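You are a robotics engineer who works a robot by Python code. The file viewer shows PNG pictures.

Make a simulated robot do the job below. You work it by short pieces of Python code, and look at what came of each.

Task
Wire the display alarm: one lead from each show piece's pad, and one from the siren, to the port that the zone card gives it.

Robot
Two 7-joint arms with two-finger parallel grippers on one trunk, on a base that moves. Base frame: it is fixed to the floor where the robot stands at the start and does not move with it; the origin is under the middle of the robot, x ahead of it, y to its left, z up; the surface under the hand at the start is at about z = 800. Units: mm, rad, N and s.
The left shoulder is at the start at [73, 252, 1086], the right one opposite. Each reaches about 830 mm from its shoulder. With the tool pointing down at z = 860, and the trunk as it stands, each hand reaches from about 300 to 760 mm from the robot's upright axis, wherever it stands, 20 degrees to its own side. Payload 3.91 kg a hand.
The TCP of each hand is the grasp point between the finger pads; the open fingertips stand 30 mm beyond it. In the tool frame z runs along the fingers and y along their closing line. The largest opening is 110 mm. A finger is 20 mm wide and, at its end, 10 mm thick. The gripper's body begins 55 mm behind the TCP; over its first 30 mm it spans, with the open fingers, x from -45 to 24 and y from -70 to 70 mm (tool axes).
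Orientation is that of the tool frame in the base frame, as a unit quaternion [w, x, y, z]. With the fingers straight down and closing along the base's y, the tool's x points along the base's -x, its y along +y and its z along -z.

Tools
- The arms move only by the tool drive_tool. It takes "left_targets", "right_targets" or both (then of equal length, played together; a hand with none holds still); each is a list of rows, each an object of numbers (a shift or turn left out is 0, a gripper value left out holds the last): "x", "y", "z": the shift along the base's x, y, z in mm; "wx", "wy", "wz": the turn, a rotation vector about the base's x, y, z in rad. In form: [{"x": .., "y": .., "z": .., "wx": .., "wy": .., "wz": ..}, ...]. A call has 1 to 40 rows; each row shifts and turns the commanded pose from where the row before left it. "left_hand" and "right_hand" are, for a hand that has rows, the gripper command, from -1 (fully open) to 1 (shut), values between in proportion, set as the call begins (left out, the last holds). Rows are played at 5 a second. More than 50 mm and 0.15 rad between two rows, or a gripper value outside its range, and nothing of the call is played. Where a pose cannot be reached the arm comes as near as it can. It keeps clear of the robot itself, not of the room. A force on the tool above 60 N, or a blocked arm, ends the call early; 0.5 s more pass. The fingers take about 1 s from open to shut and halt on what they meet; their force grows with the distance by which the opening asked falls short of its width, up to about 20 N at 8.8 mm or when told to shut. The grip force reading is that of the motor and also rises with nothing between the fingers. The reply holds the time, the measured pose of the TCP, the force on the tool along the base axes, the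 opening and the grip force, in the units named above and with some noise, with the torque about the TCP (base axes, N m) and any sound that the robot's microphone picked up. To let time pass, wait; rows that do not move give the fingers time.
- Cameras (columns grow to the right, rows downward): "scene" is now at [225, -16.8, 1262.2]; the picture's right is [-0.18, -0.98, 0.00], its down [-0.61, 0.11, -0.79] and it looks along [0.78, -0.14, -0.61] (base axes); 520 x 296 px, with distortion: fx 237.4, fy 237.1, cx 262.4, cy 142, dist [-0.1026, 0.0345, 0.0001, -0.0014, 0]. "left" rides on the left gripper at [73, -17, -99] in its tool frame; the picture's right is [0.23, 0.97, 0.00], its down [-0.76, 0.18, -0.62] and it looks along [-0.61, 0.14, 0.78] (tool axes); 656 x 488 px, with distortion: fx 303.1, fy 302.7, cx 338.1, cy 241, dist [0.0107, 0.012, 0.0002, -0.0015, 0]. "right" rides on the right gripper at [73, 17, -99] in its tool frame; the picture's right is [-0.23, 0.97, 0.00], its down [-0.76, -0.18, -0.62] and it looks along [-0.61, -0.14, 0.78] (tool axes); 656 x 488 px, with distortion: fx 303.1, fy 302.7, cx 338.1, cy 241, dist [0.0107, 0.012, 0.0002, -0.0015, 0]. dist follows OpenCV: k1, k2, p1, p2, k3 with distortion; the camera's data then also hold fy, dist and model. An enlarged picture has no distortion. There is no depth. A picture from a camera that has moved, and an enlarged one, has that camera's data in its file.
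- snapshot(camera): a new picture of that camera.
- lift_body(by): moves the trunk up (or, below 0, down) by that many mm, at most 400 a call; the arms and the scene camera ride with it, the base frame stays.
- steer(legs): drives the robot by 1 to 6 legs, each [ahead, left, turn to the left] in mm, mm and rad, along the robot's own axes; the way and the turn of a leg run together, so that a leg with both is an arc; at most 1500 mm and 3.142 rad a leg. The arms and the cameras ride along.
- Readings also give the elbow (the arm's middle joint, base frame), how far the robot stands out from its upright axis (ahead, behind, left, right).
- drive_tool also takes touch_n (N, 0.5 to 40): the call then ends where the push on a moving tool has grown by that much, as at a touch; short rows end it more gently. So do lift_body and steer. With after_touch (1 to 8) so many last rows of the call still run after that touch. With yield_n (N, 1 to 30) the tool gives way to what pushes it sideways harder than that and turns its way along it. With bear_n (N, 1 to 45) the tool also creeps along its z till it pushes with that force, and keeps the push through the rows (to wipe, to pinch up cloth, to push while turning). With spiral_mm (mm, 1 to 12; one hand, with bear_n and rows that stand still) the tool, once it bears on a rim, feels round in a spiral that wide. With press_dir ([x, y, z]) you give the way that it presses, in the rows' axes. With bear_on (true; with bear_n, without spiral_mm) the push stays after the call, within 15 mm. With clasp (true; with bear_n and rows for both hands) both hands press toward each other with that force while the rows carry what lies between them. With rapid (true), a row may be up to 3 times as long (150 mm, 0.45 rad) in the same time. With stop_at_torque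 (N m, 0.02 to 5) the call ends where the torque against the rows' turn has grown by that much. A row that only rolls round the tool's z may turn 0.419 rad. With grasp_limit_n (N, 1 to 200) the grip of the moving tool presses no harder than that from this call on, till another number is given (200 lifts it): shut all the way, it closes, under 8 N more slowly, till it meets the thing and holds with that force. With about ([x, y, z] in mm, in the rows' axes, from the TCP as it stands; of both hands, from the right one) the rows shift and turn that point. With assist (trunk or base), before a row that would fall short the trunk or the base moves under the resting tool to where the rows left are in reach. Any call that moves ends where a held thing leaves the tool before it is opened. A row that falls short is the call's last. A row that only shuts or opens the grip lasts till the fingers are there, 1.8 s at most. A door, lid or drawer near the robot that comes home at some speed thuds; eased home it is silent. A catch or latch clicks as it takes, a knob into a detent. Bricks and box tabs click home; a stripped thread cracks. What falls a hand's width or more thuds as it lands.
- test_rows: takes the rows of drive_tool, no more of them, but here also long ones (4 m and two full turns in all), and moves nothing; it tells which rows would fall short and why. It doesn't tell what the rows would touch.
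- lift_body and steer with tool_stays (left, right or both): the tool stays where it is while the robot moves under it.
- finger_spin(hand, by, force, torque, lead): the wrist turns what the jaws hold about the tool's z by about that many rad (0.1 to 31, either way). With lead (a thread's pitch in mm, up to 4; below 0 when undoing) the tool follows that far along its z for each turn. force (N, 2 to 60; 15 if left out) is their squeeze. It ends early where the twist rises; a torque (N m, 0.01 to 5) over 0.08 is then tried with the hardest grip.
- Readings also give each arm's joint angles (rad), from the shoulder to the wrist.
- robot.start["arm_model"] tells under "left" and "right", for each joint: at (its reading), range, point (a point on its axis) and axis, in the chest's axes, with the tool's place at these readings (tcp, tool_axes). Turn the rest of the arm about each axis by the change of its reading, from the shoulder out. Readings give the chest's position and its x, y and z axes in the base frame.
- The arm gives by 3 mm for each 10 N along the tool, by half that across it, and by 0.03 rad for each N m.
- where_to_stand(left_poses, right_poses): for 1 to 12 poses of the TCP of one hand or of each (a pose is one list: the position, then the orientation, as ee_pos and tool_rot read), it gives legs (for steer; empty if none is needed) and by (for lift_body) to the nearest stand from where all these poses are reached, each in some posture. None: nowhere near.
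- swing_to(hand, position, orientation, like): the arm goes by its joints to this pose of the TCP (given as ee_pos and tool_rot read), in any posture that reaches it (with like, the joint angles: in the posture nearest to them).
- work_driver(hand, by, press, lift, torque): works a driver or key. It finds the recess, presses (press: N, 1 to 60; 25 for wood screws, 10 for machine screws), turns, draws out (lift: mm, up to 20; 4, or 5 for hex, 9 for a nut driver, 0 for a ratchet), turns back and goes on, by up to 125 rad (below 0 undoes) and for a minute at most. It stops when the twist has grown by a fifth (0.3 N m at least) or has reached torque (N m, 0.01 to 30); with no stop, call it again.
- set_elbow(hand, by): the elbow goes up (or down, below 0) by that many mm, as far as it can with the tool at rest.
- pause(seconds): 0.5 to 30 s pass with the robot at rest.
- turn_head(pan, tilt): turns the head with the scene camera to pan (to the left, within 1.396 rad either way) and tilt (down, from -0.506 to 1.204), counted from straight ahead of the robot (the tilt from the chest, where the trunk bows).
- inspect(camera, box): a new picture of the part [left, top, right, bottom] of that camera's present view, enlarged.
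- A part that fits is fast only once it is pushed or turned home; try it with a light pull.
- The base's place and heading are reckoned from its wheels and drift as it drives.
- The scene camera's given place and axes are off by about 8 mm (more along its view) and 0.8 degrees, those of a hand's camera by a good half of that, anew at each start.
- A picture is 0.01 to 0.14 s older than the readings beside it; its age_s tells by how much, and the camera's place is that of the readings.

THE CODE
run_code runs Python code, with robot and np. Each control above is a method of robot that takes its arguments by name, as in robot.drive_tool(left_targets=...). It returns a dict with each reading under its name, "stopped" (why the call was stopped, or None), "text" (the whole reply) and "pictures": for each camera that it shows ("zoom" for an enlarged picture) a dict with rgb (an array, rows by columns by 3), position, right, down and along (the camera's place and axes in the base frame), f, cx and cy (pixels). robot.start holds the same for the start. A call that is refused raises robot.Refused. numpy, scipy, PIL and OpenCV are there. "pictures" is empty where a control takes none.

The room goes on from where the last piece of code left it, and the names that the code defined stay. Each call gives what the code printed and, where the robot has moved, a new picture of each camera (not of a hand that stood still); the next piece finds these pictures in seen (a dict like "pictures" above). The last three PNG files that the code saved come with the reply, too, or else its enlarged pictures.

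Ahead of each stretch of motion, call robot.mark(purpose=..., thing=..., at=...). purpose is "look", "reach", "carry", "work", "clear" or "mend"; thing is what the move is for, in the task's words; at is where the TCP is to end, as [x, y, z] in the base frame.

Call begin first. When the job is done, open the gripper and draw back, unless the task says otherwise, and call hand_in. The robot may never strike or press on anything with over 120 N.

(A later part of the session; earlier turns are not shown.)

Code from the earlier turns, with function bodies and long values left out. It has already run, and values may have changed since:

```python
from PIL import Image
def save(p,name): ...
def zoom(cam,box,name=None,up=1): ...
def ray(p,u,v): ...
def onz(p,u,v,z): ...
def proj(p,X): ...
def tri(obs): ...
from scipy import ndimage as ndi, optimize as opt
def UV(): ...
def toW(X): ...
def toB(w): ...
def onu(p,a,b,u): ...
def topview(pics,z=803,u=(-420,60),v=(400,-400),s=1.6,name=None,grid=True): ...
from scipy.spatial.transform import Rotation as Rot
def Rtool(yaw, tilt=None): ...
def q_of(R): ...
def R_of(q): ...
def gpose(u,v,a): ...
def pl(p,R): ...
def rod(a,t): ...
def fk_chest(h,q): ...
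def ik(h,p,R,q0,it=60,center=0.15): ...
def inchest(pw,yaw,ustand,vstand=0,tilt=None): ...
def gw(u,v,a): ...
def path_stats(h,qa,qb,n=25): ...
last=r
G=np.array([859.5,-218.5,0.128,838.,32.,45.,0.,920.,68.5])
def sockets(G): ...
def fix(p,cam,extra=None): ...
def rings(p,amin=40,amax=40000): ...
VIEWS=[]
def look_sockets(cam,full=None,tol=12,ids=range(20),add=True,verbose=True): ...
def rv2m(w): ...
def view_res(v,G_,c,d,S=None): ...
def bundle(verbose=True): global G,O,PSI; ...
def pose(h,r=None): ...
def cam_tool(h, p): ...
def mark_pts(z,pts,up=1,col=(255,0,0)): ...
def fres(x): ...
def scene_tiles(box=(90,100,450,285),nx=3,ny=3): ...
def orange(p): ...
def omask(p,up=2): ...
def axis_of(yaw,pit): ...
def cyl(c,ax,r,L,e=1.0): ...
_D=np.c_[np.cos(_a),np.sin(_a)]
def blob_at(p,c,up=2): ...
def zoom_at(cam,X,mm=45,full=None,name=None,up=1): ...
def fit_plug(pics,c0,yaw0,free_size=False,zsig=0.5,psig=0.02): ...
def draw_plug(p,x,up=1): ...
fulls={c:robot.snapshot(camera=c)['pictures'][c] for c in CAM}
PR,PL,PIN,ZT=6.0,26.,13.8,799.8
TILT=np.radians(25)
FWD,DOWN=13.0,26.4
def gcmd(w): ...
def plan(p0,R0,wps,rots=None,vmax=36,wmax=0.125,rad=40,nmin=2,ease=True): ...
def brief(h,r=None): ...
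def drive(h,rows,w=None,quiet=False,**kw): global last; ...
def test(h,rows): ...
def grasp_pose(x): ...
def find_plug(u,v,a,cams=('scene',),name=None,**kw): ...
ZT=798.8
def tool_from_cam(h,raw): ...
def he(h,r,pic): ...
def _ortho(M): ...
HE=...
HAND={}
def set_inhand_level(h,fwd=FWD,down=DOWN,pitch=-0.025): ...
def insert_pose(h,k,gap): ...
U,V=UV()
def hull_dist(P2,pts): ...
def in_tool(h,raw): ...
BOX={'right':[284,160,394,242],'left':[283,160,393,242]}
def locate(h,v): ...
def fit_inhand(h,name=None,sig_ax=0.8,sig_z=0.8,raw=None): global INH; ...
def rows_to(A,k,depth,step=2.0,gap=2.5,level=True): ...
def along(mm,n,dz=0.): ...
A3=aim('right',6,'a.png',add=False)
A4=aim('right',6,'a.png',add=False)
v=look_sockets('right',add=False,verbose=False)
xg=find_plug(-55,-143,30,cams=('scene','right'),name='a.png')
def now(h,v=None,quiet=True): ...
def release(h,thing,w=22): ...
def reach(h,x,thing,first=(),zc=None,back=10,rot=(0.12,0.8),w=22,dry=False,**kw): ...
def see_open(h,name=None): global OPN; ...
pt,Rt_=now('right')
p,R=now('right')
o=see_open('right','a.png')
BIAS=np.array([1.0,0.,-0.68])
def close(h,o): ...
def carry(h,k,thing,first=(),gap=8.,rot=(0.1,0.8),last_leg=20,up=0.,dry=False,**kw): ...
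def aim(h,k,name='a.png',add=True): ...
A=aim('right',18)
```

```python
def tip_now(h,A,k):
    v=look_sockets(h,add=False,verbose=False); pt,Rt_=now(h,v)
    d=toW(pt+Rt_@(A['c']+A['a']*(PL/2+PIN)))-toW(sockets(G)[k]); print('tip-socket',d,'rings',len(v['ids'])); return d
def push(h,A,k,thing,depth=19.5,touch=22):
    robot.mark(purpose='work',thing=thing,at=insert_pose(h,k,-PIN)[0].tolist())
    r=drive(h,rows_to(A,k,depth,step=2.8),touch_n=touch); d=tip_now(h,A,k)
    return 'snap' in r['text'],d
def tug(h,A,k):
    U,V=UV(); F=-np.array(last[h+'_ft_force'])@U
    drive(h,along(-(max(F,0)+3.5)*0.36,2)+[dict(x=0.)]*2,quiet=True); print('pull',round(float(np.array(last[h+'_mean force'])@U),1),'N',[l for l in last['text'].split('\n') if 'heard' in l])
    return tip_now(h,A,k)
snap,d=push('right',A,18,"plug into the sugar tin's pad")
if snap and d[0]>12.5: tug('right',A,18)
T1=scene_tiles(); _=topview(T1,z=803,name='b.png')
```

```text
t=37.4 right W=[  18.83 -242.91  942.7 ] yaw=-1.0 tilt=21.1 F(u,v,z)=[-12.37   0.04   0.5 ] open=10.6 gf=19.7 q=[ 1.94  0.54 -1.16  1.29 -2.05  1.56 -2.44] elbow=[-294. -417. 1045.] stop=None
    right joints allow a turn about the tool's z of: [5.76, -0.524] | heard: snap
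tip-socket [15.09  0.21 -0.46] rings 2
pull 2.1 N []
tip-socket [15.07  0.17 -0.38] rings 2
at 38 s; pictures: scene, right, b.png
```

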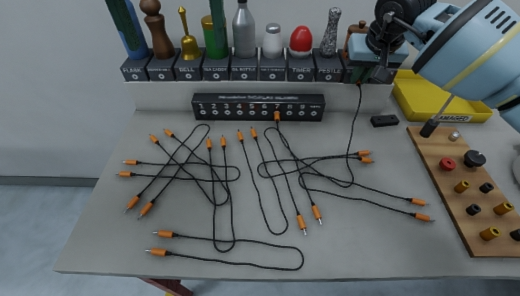

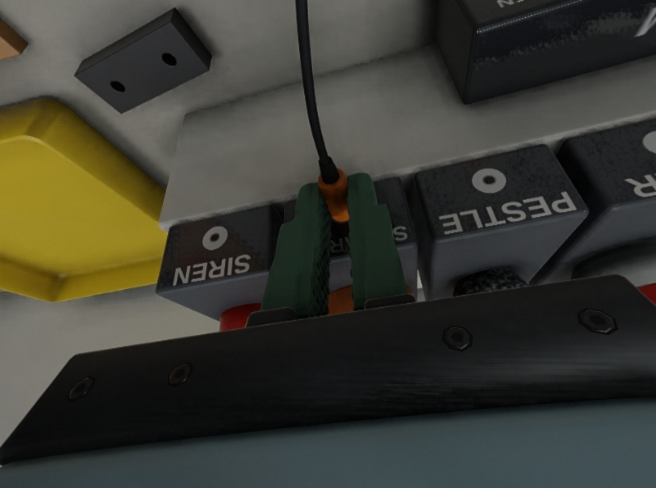

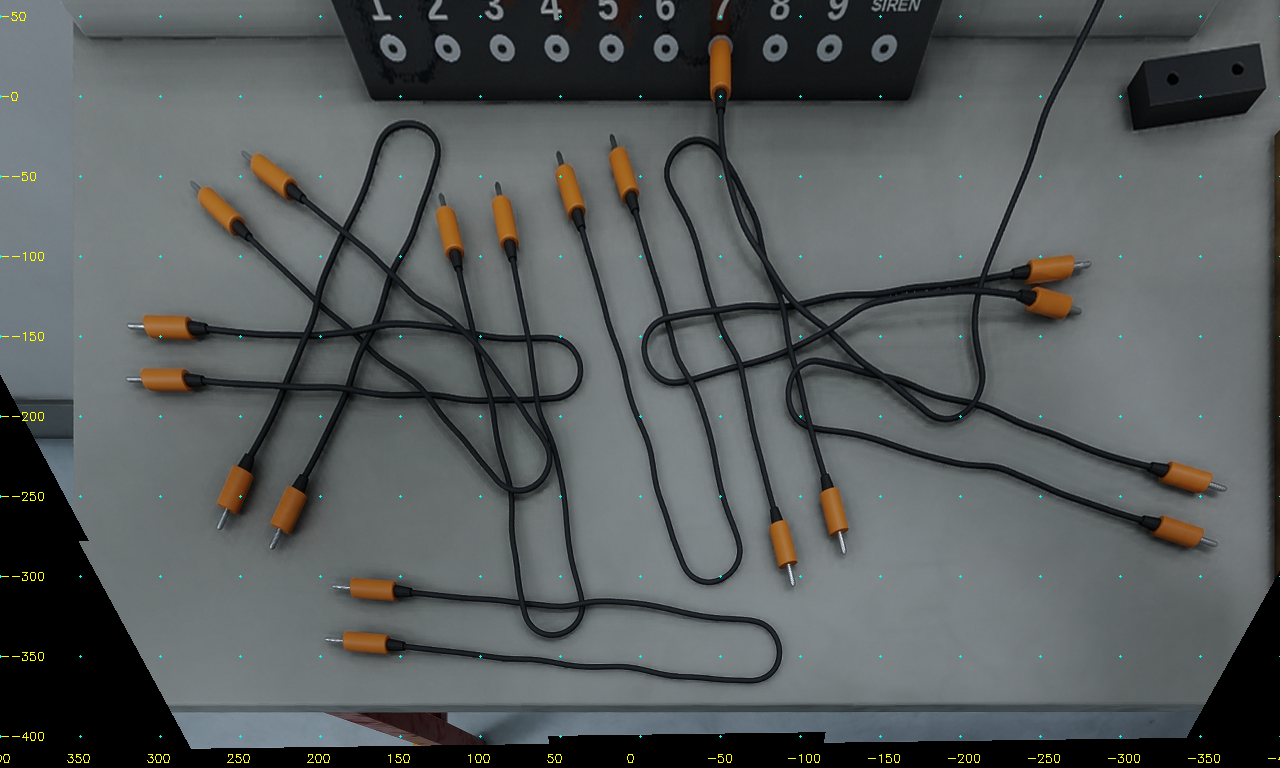

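```python
BIAS=np.array([0.5,0.,-0.35]); bundle()
x1=find_plug(-107,-256,-85,cams=('scene',),zsig=1,psig=0.1)
x2=find_plug(-129,-256,-100,cams=('scene',),zsig=3,psig=0.3)
z=zoom_at('scene',toB([-120,-235,805.]),mm=60)
im=draw_plug(z,x1,2); z2=dict(z); 
Image.fromarray(np.vstack([im,draw_plug(z,x2,2)])).save('a.png')
zl=zoom_at('left',toB([-120,-235,805.]),mm=90,name='b.png'); print(zl is None)
_=zoom('scene',[270,90,400,215],'c.png',2)
```

```text
G [861.099, -212.627, 0.109, 830.01, 32.002, 40.024, 0.018, 914.032, 69.031] 
 sd [0.624, 0.505, 0.002, 0.54, 0.028, 0.203, 0.061, 0.559, 0.066]
scene [-4.72  2.36 -3.6 ] [ 0.31 -0.31 -0.18] sd [1.28 2.16 1.11] [0.22 0.12 0.12]
left [-2.    4.18  5.37] [-0.27  0.11  0.22] sd [0.37 0.45 0.46] [0.15 0.11 0.1 ]
right [ 1.43 -2.35  7.22] [ 0.01 -0.15  0.01] sd [0.35 0.39 0.45] [0.13 0.11 0.06]
rms/view [0.02, 0.03, 0.03, 0.02, 0.03, 0.03] chi 0.17
plug [-109.49 -254.69  804.56] [-81.98  -1.68] [0.22]
plug [-130.22 -254.43  804.43] [-90.98 -16.81] [0.28]
False
at 38 s; pictures: a.png, b.png, c.png
```

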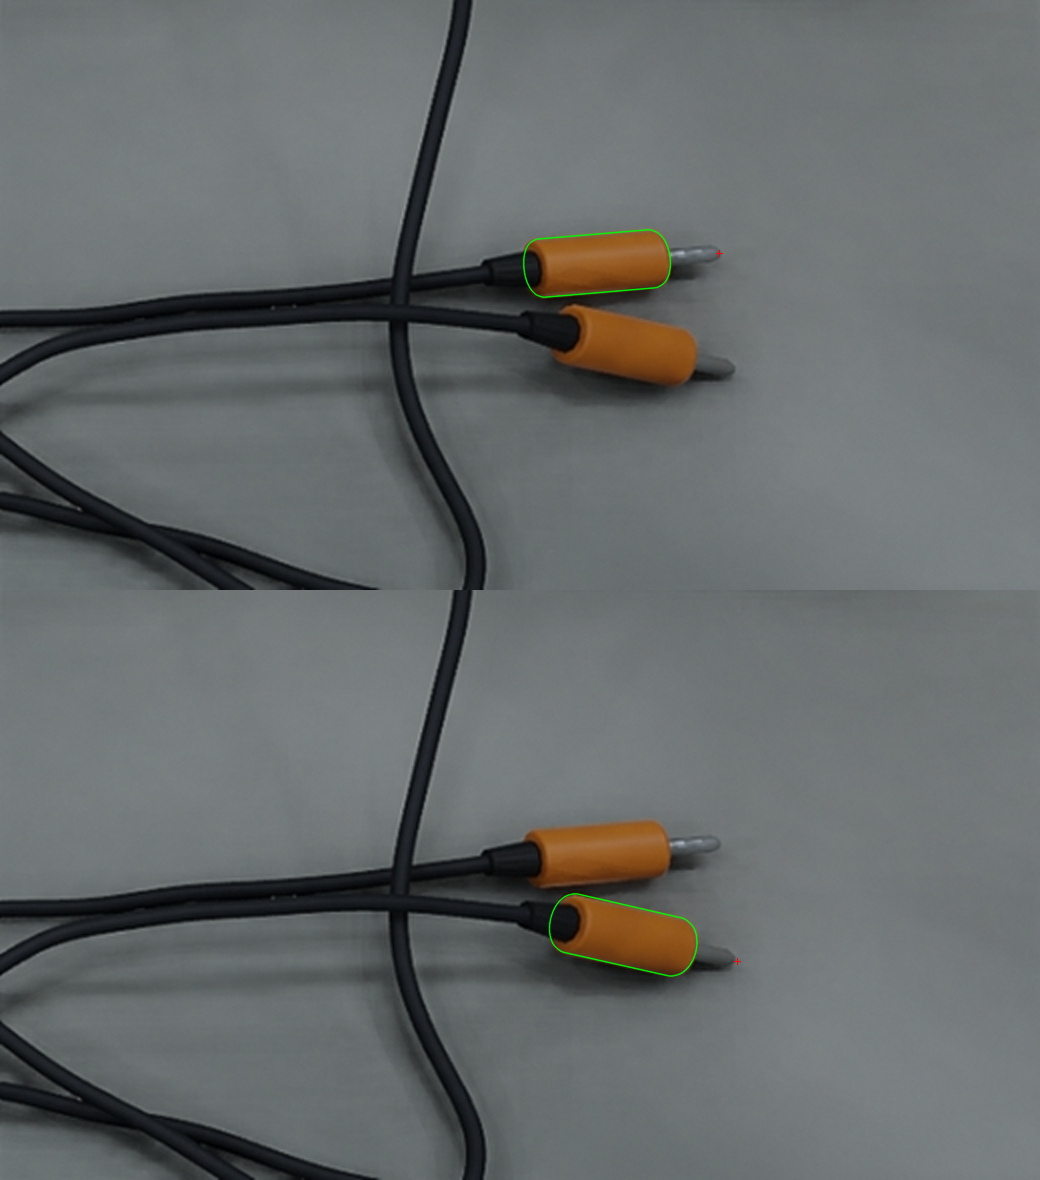

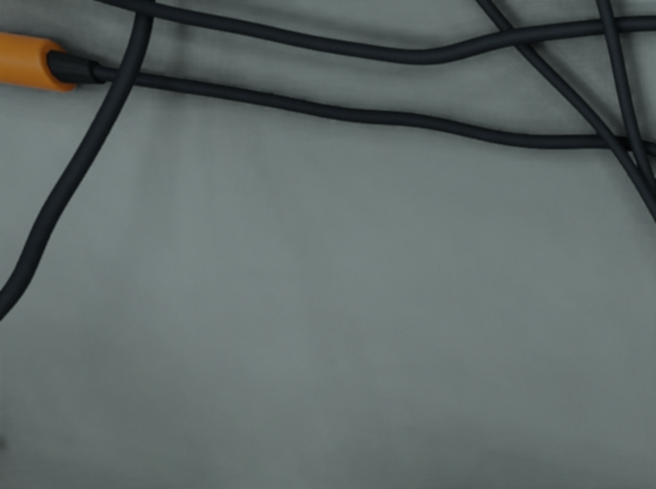

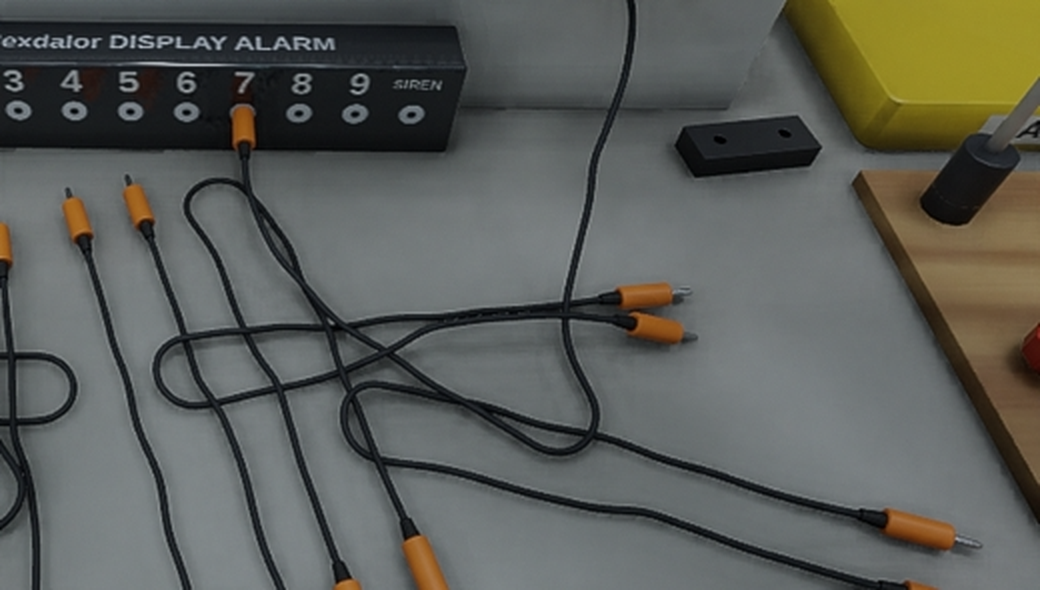

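```python
def rest_z(pit): return max(PR*np.cos(pit)+(PL/2-1)*abs(np.sin(pit)),1.5-26*np.sin(pit))
def fit_plug(pics,c0,yaw0,zsig=0.5,psig=0.02,pit0=0.,rest=True):
    obs=[(p,blob_at(p,c0)) for p in pics if p is not None]; obs=[(p,b) for p,b in obs if b is not None]
    if not obs: return None
    def f(x):
        P=cyl(x[:3],axis_of(x[3],x[4]),PR,PL,1.2)
        z=ZT+(rest_z(x[4]) if (rest and abs(x[4])>0.04) else PR)
        return np.concatenate([((proj(p,P)@_D.T).max(0)-b[0])/b[1]/0.15/np.sqrt(6) for p,b in obs]+[[(x[2]-z)/zsig,(x[4]-pit0)/psig]])
    s=opt.least_squares(f,np.r_[c0,yaw0,pit0],loss='soft_l1',x_scale=[1,1,1,.03,.03])
    return s.x,[round(float(np.sqrt((s.fun[48*i:48*i+48]**2).mean())*0.15*np.sqrt(6)),2) for i in range(len(obs))]
def grasp_pose(x):
    if abs(x[4])<0.08:
        return np.array([x[0]-FWD*np.cos(x[3]),x[1]-FWD*np.sin(x[3]),ZT+PR+DOWN]),Rtool(x[3])
    a=axis_of(x[3],x[4]); n=axis_of(x[3],x[4]+np.pi/2); R=Rtool(x[3],TILT+x[4]); p=x[:3]-FWD*a+DOWN*n
    low=min((p+R@np.array([s,0,30.]))[2] for s in (-10,10))
    if low<ZT+1: p=p+[0,0,ZT+1-low]
    return p,R
def see_open(h,name=None,lift=0.):
    raw=zoom(h,[BOX[h][0]-15,BOX[h][1]-15-lift*1.5,BOX[h][2]+15,BOX[h][3]+5-lift*1.2]); p=in_tool(h,raw); Rl=Rtool(0.)
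    q=dict(p); q['position']=Rl@p['position']+[0,0,ZT+PR+DOWN+lift]
    for k in ('right','down','along'): q[k]=Rl@p[k]
    o=fit_plug([q],np.array([FWD,0,ZT+PR]),0.,zsig=1.5,psig=0.1,rest=False)
    if o is None: print('no plug seen'); return None
    x,rms=o; l=x[:3]-[0,0,ZT+PR+DOWN+lift]; print('between fingers',l,np.degrees(x[3:]),rms)
    global OPN; OPN=draw_plug(q,x)
    if name: Image.fromarray(OPN).save(name)
    return l,x[3],x[4]
def hover(h,x,thing,first=(),lift=25,zc=None,back=10,rot=(0.12,0.85),w=22,dry=False,**kw):
    p,R=now(h); pg,Rg=grasp_pose(x); d=axis_of(x[3],0); n=Rg@Rtool(0.).T@np.array([0,0,1.])
    ph=pg+n*lift; zc=ph[2]+35 if zc is None else zc
    rows=plan(p,R,[np.array(f,float) for f in first]+[np.r_[(ph-back*d)[:2],zc],ph],[(rot[0],R),(rot[1],Rg)] if rot[0]>0 else [(rot[1],Rg)],**kw)
    if dry: print(len(rows)); return test(h,rows)
    robot.mark(purpose='reach',thing=thing,at=pg.tolist())
    drive(h,rows,w=w); print('aim',toW(ph))
x2=find_plug(-131,-254,-92,cams=('scene',),zsig=0.7,psig=0.3,pit0=-0.28)
p,R=now('right'); U,V=UV()
t=hover('right',x2,'',first=[p+[0,0,22]-22*U,p+[0,0,18]-90*U],zc=925,back=0,rot=(0.15,0.8),dry=True)
```

```text
plug [-133.15 -252.48  808.05] [-90.47 -17.24] [0.3]
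19
test: every row is in reach
at 38 s; pictures: scene, 268_zoom.png, 269_zoom.png, 270_zoom.png
```

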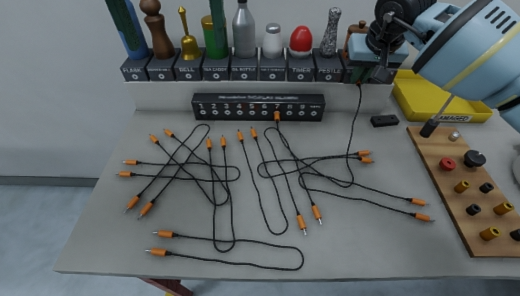

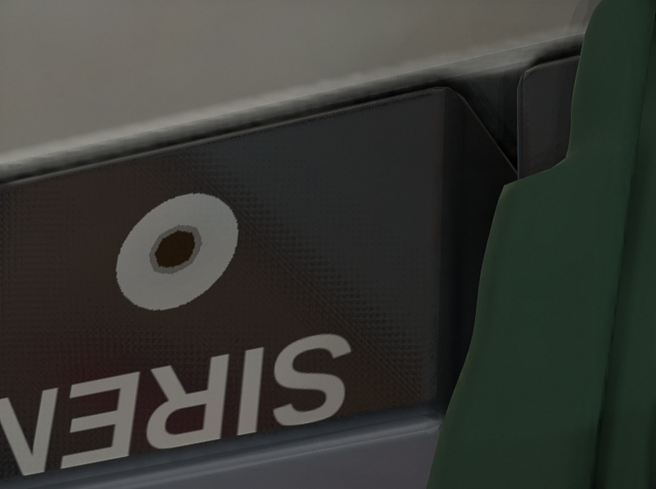

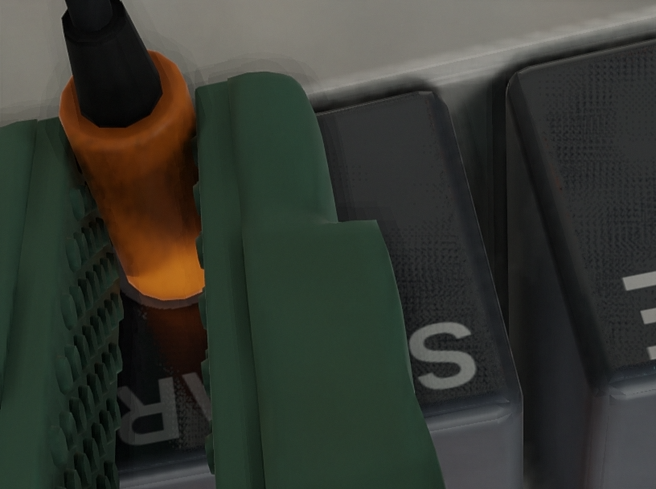

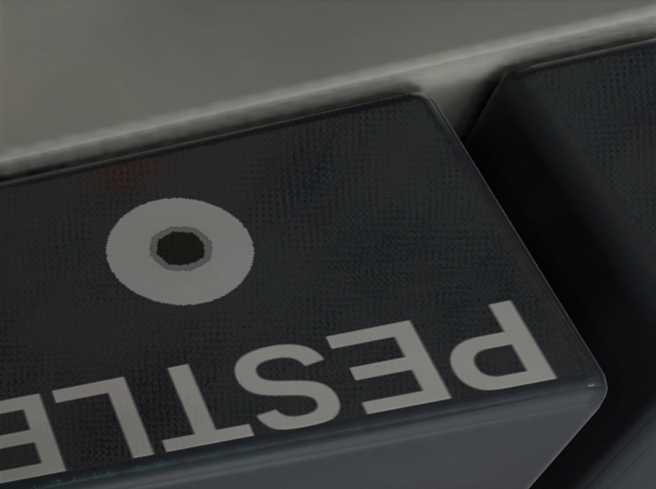

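```python
release('right',"plug in the sugar tin's pad",w=20)
hover('right',x2,'plug of the siren lead',first=[p+[0,0,22]-22*U,p+[0,0,18]-90*U],zc=925,back=0,rot=(0.15,0.8),w=20,lift=22)
o=see_open('right','a.png',lift=22)
```

```text
t=43.1 right W=[-131.11 -257.01  859.7 ] yaw=-90.2 tilt=7.7 F(u,v,z)=[0.44 0.35 0.3 ] open=19.3 gf=0.0 q=[ 1.94  0.73 -1.45  1.7  -1.77  1.71 -0.59] elbow=[-326. -471. 1044.] stop=None
    right joints allow a turn about the tool's z of: [3.665, -2.443]
aim [-133.16 -254.41  858.13]
between fingers [ 12.76  -2.97 -48.55] [ 2.1  -0.48] [0.2]
at 43 s; pictures: scene, right, a.png
```

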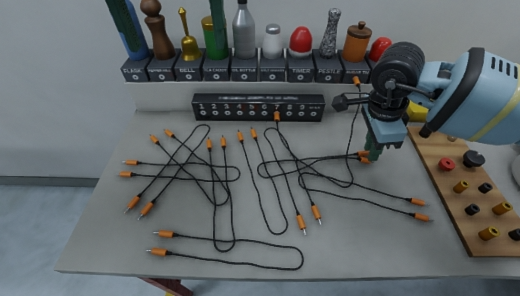

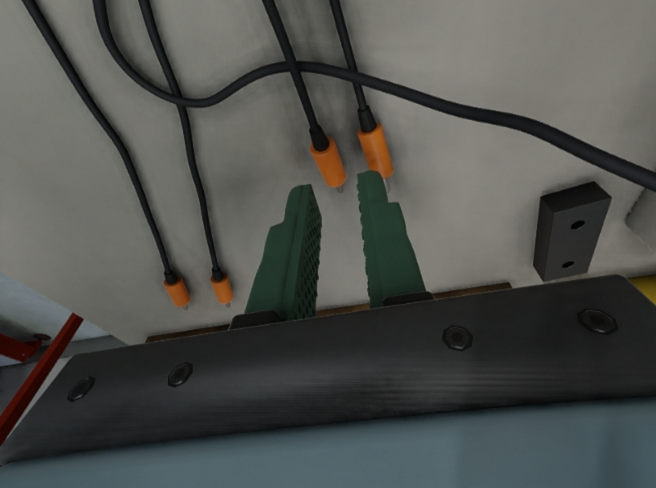

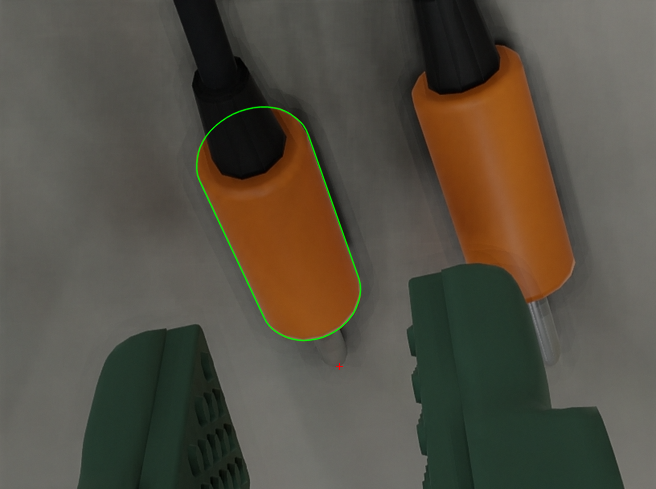

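```python
MID={'right':-0.55,'left':0.}
def settle(h,o,side=0.,deeper=0.,touch=8,**kw):
    p,R=pose(h); Lf=R@Rtool(0.).T   # level hand frame in the base frame
    d=Lf@(o[0]-np.array([FWD,MID[h]-side,-DOWN+deeper])); n=Lf[:,2]; dn=d@n
    Rn=Rot.from_rotvec(np.array([0,0,1.])*(o[1]-0.01)).as_matrix()@R
    rows=plan(p,R,[p+d-n*dn*0.6,p+d] if dn<-8 else [p+d],[(0.5,Rn)],vmax=12,rad=6)
    drive(h,rows,**({'touch_n':touch} if touch else {}),**kw)
settle('right',o,side=-0.7,deeper=0.5)
o=see_open('right','a.png')
if o is not None and abs(o[0][0]-13)<3 and abs(o[0][2]+26.4)<1.8 and not last['stopped']:
    close('right',o)
    c,a=fit_inhand('right','b.png')
```

```text
t=44.7 right W=[-135.73 -249.56  837.5 ] yaw=-89.0 tilt=7.7 F(u,v,z)=[0.03 0.3  0.3 ] open=19.7 gf=0.0 q=[ 1.9   0.72 -1.46  1.71 -1.8   1.68 -0.59] elbow=[-326. -466. 1030.] stop=None
    right joints allow a turn about the tool's z of: [3.665, -2.443]
between fingers [ 12.4    0.97 -26.29] [ 1.01 -0.41] [0.21]
t=45.5 right W=[-135.82 -249.45  837.7 ] yaw=-88.6 tilt=7.7 F(u,v,z)=[1.03 0.19 0.  ] open=10.5 gf=19.8 q=[ 1.9   0.72 -1.46  1.71 -1.8   1.68 -0.59] elbow=[-326. -466. 1030.] stop=None
    right joints allow a turn about the tool's z of: [3.665, -2.443]
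in hand [ 13.06  -0.47 -26.81] [0.83 2.22] tip [ 39.84  -0.08 -25.77] n 188 med 0.031
at 46 s; pictures: scene, right, a.png, b.png
```

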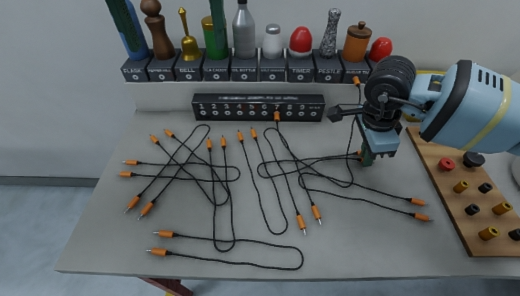

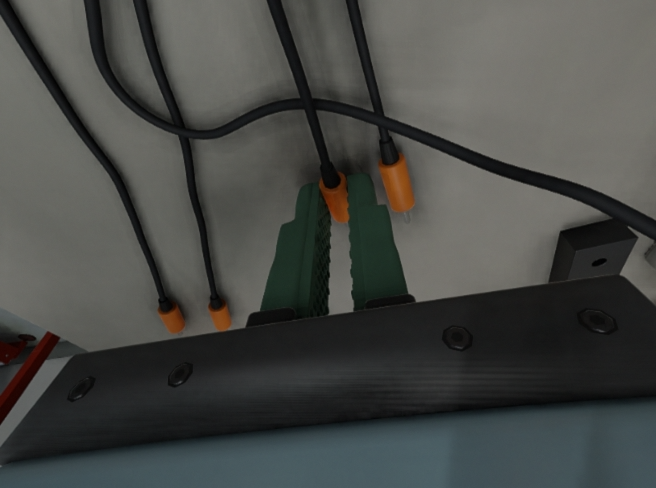

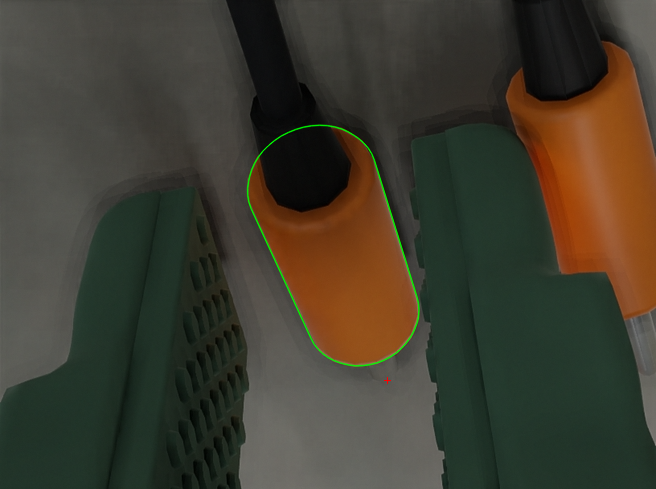

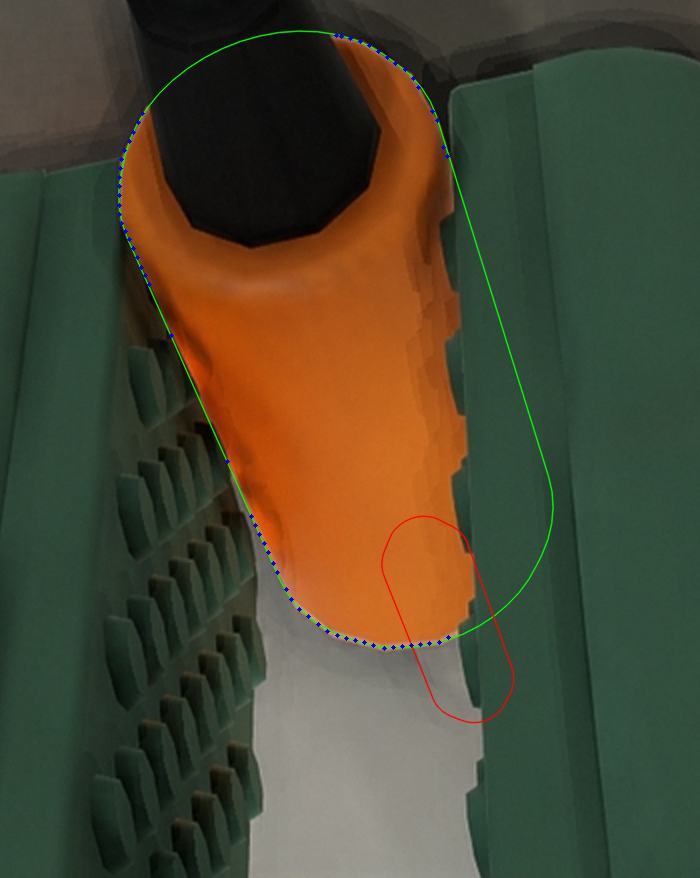

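```python
HAND['right']=(c,a)
def Wd(u,v,z): U,V=UV(); return U*u+V*v+[0,0,z]
carry('right',9,'plug of the siren lead to the SIREN port',first=[Wd(0,10,35),Wd(15,90,35)],rot=(0.08,0.75),last_leg=25,up=2,vmax=28,rad=30)
A=aim('right',9)
```

```text
t=49.4 right W=[ -48.33 -140.64  858.2 ] yaw=-1.0 tilt=22.5 F(u,v,z)=[-0.09  0.11 -0.7 ] open=10.5 gf=19.7 q=[ 2.02  0.49 -1.59  1.58 -2.01  1.35 -1.96] elbow=[-283. -401. 1054.] stop=None
    right joints allow a turn about the tool's z of: [5.585, -1.047]
aim [ -47.8  -143.37  857.3 ]
in hand [ 13.42  -0.53 -27.05] [0.67 2.69] tip [ 40.19  -0.22 -25.8 ] n 136 med 0.035
view corr [-0.93  0.16 -0.31] [0.01 0.04 0.05] rms 0.067 n 3
tip-socket [-10.63   2.94  -0.96] axis yaw,pitch [-0.44  0.07] rings [5, 7, 8]
at 50 s; pictures: scene, right, a.png
```

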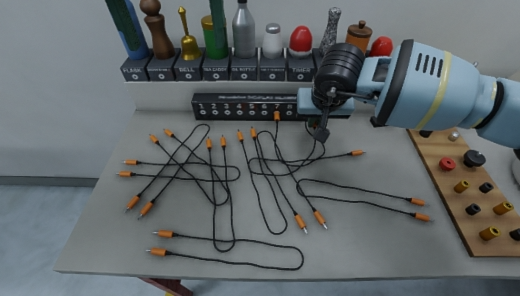

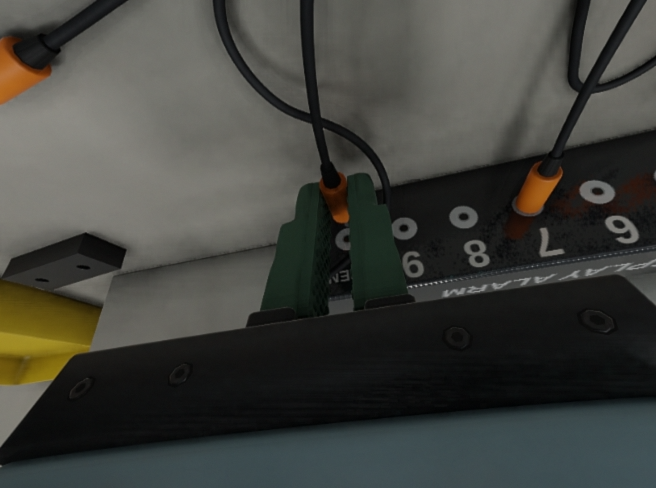

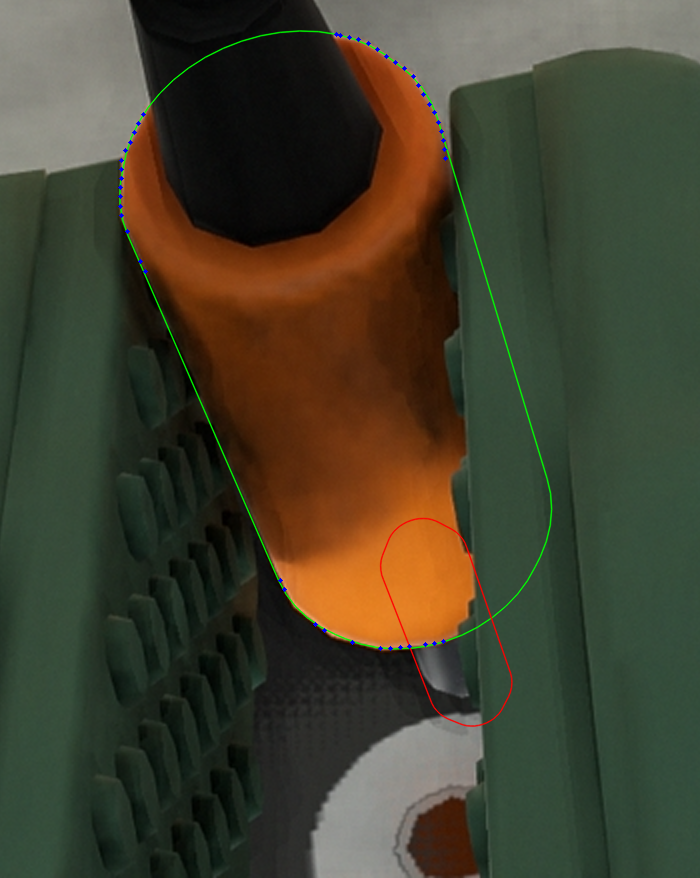

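```python
_=zoom('scene',[270,55,390,185],'a.png',2)
_=zoom('right',[200,80,460,330],'b.png',1.5)
_=zoom('left',[0,0,220,220],'c.png',1.5)
```

```text
at 50 s; pictures: a.png, b.png, c.png
```

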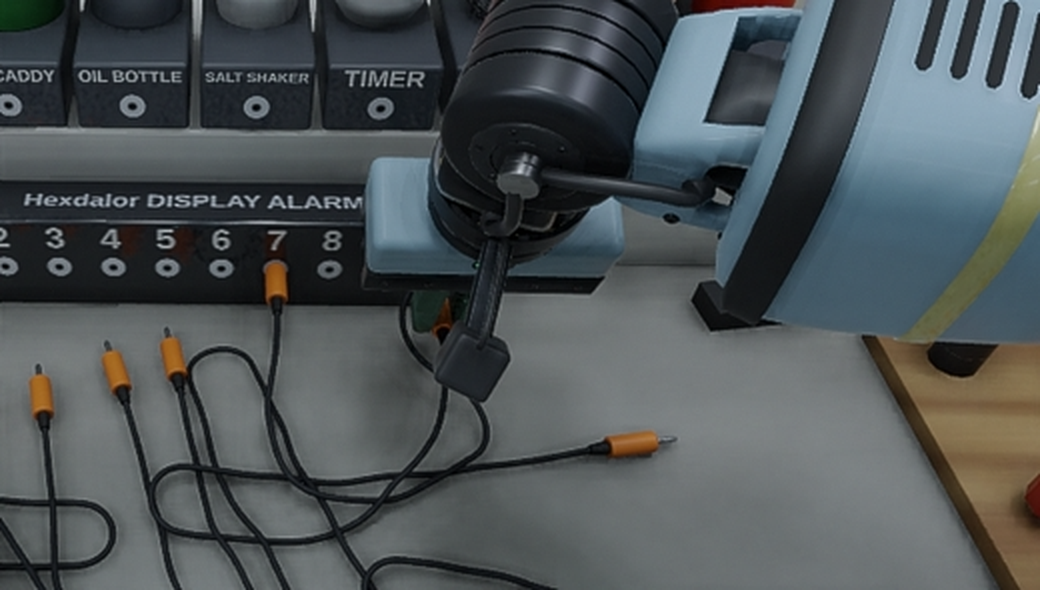

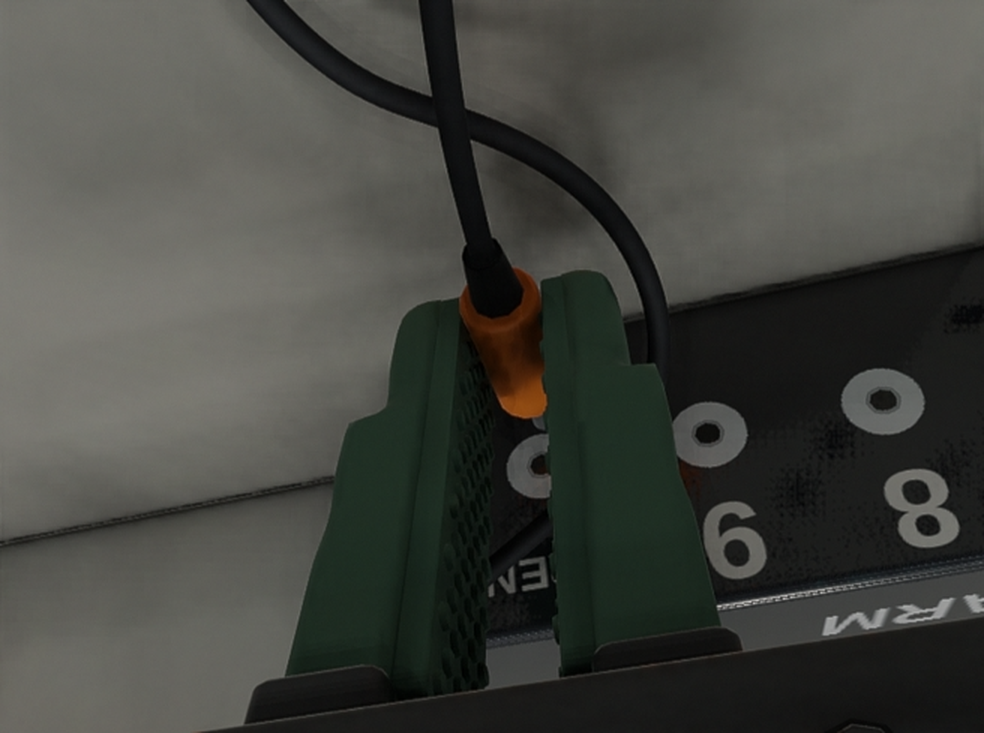

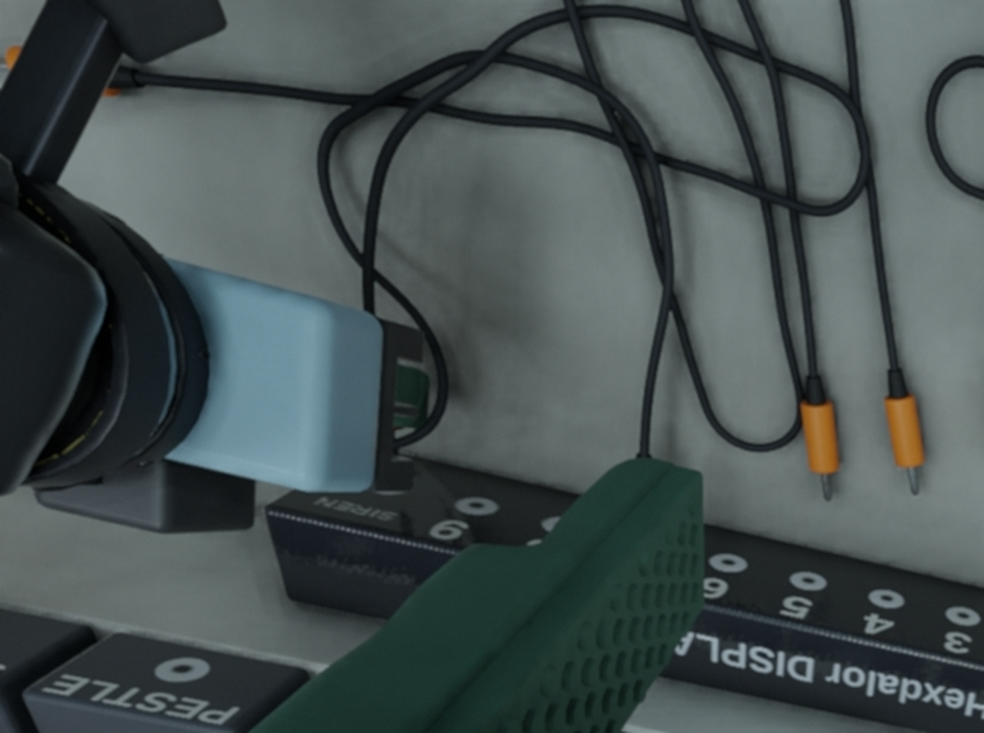

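```python
snap,d=push('right',A,9,"plug of the siren lead into the SIREN port")
if snap and d[0]>12.5: tug('right',A,9)
T1=scene_tiles(); _=topview(T1,z=803,name='b.png')
```

```text
t=52.3 right W=[ -23.74 -144.85  858.8 ] yaw=-0.3 tilt=21.8 F(u,v,z)=[-13.24  -0.56   1.  ] open=10.5 gf=20.4 q=[ 2.02  0.46 -1.58  1.45 -1.98  1.32 -2.07] elbow=[-281. -387. 1059.] stop=None
    right joints allow a turn about the tool's z of: [5.585, -0.873] | heard: snap
tip-socket [14.59  0.19 -0.51] rings 3
pull -0.9 N []
tip-socket [14.32  0.11 -0.02] rings 3
at 53 s; pictures: scene, right, b.png
```

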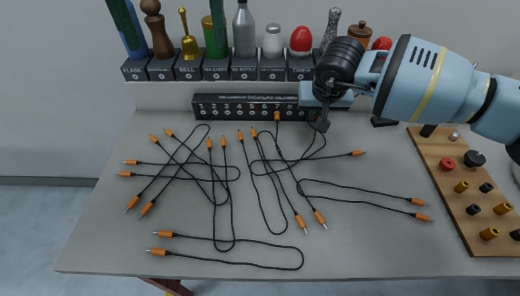

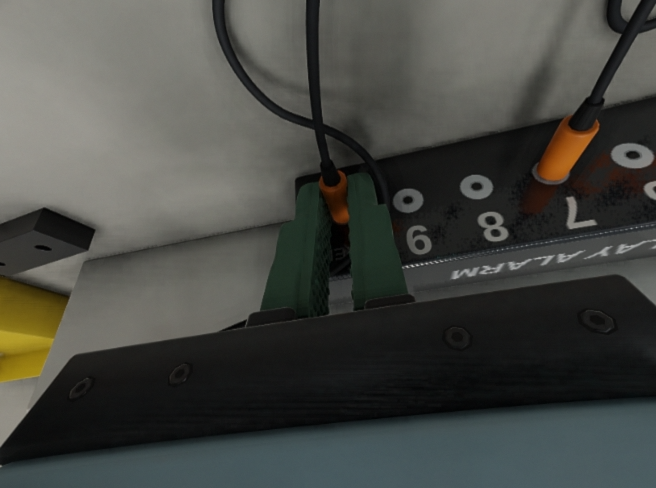

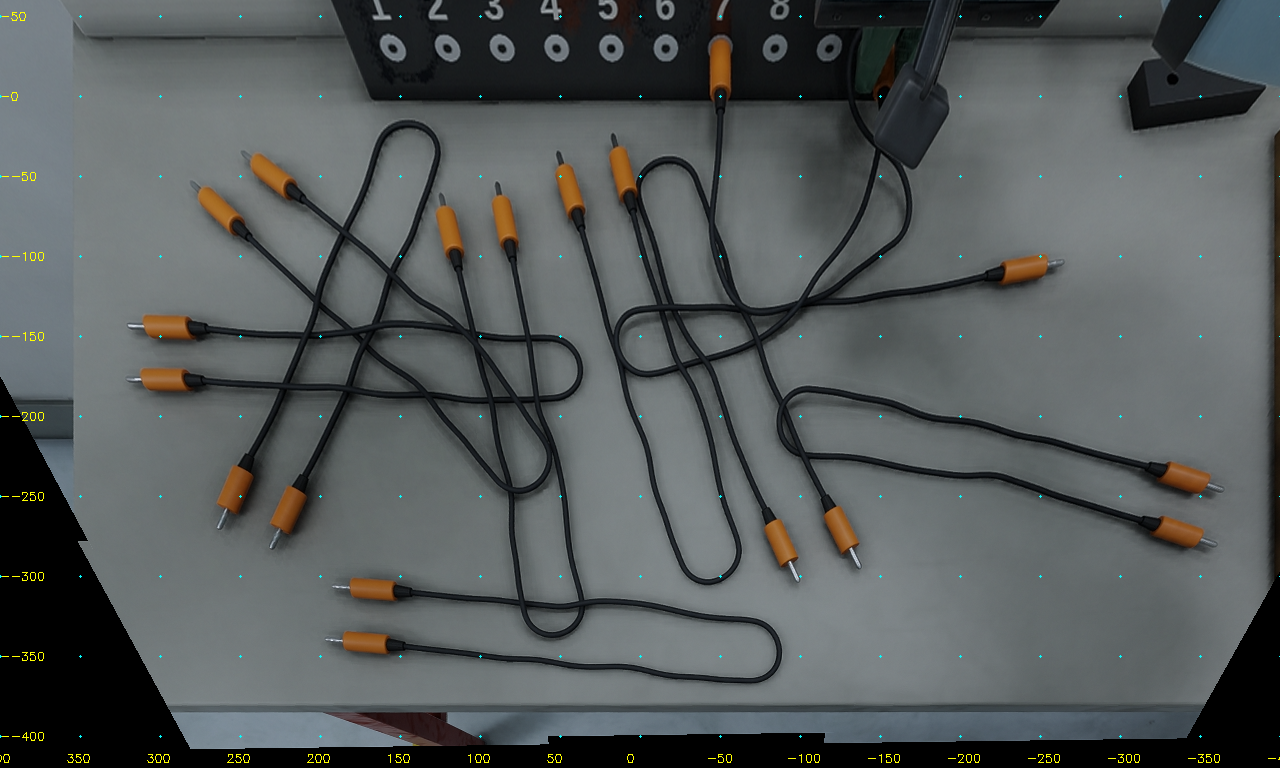

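```python
def tug(h,A,k):
    U,V=UV(); F=-np.array(last[h+'_ft_force'])@U
    drive(h,along(-(max(F,0)+3.0)*0.42,2)+[dict(x=0.)]*2,quiet=True); print('pull',round(float(np.array(last[h+'_mean force'])@U),1),'N',[l for l in last['text'].split('\n') if 'heard' in l])
    return tip_now(h,A,k)
x1=find_plug(-108,-238,-82,cams=('scene',),zsig=0.5,psig=0.05)
release('right',"plug in the SIREN port",w=20)
p,R=now('right')
hover('right',x1,'other plug of the siren lead',first=[p+Wd(-22,0,28),p+Wd(-70,-25,32)],zc=880,back=12,rot=(0.15,0.85),w=24,lift=14,rad=30)
o=see_open('right','a.png',lift=14)
```

```text
plug [-109.55 -238.36  804.73] [-79.37  -1.17] [0.22]
t=57.3 right W=[-113.36 -227.26  846.6 ] yaw=-79.4 tilt=24.8 F(u,v,z)=[0.31 0.97 0.5 ] open=23.5 gf=0.1 q=[ 2.08  0.52 -1.72  1.61 -1.86  1.76 -0.64] elbow=[-286. -410. 1072.] stop=None
    right joints allow a turn about the tool's z of: [3.665, -2.269]
aim [-111.95 -225.59  845.2 ]
between fingers [ 12.74  -0.69 -40.62] [7.77 0.71] [0.24]
at 57 s; pictures: scene, right, a.png
```

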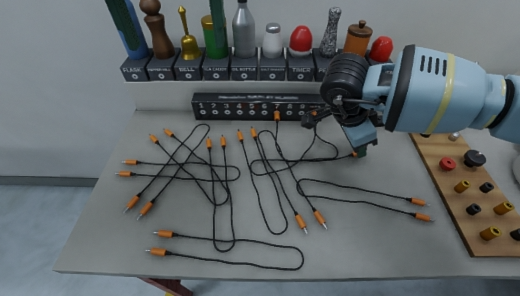

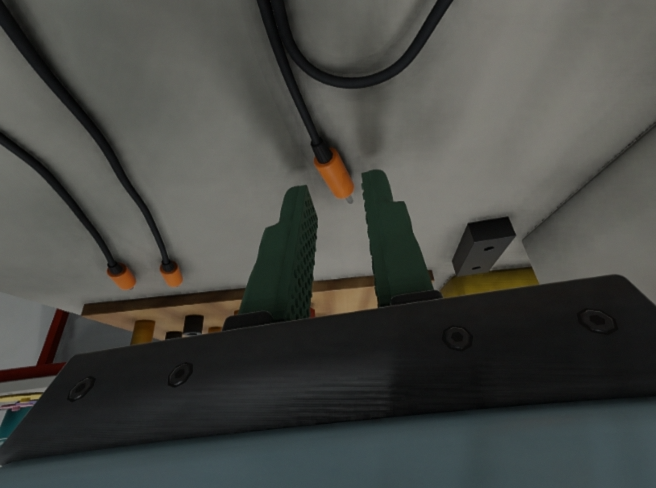

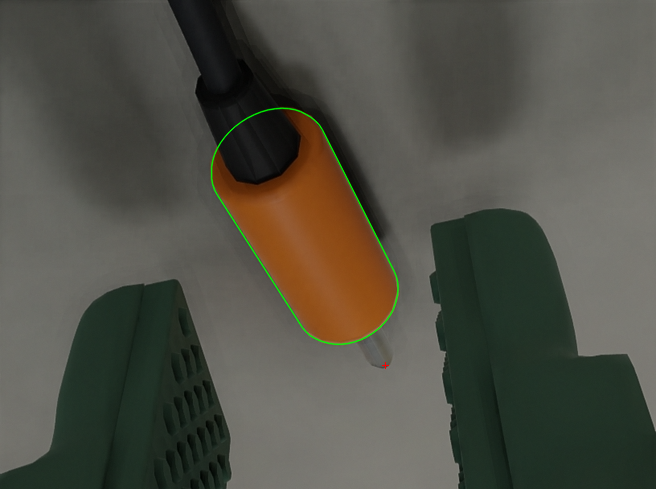

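```python
def settle(h,o,side=0.,deeper=0.,touch=8,**kw):
    p,R=pose(h); Lf=R@Rtool(0.).T; dR=Rot.from_rotvec(np.array([0,0,1.])*(o[1]-0.01)).as_matrix()
    d=Lf@o[0]-dR@Lf@np.array([FWD,MID[h]-side,-DOWN+deeper]); n=Lf[:,2]; dn=d@n
    rows=plan(p,R,[p+d-n*dn*0.6,p+d] if dn<-8 else [p+d],[(0.5,dR@R)],vmax=12,rad=6)
    drive(h,rows,**({'touch_n':touch} if touch else {}),**kw)
def take(h,o,**kw):
    settle(h,o,**kw); st=last['stopped']
    o=see_open(h,'a.png')
    if o is not None and 10<o[0][0]<16 and abs(o[0][2]+26.4)<1.8 and abs(o[1])<0.2:
        close(h,o)
        if not 9.5<last[h+'_opening']<11.8: print('ODD OPENING'); return False
        HAND[h]=fit_inhand(h,'b.png'); return True
    print('NOT CLOSED'); return False
ok=take('right',o)
sf=fix(fulls['scene'],'scene'); b=onz(sf,426,133,815); print('rod base',toW(b))
o_,d_=ray(sf,474,64); s=((b-o_)[:2]@d_[:2])/(d_[:2]@d_[:2]); print('rod top',toW(o_+s*d_))
carry('right',19,'',first=[Wd(0,0,40)],rot=(0.1,0.75),last_leg=30,dry=True)
```

```text
t=58.4 right W=[-114.16 -227.18  830.8 ] yaw=-72.1 tilt=24.7 F(u,v,z)=[-1.04  0.62  0.4 ] open=23.5 gf=0.1 q=[ 2.06  0.54 -1.74  1.65 -1.92  1.71 -0.73] elbow=[-292. -413. 1064.] stop=None
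    right joints allow a turn about the tool's z of: [3.84, -2.269]
between fingers [ 13.6   -1.79 -26.08] [0.72 1.  ] [0.23]
t=58.9 right W=[-114.16 -227.18  830.8 ] yaw=-72.1 tilt=24.7 F(u,v,z)=[-0.4   0.04 -0.2 ] open=10.8 gf=20.5 q=[ 2.06  0.54 -1.74  1.65 -1.92  1.71 -0.73] elbow=[-292. -413. 1064.] stop=None
    right joints allow a turn about the tool's z of: [3.84, -2.269]
in hand [ 13.99  -0.44 -26.38] [1.15 3.03] tip [ 40.75   0.09 -24.97] n 166 med 0.026
rod base [ -49.27 -438.82  815.  ]
rod top [ -46.35 -435.95 1015.14]
15
test: every row is in reach
at 59 s; pictures: scene, right, a.png, b.png
```

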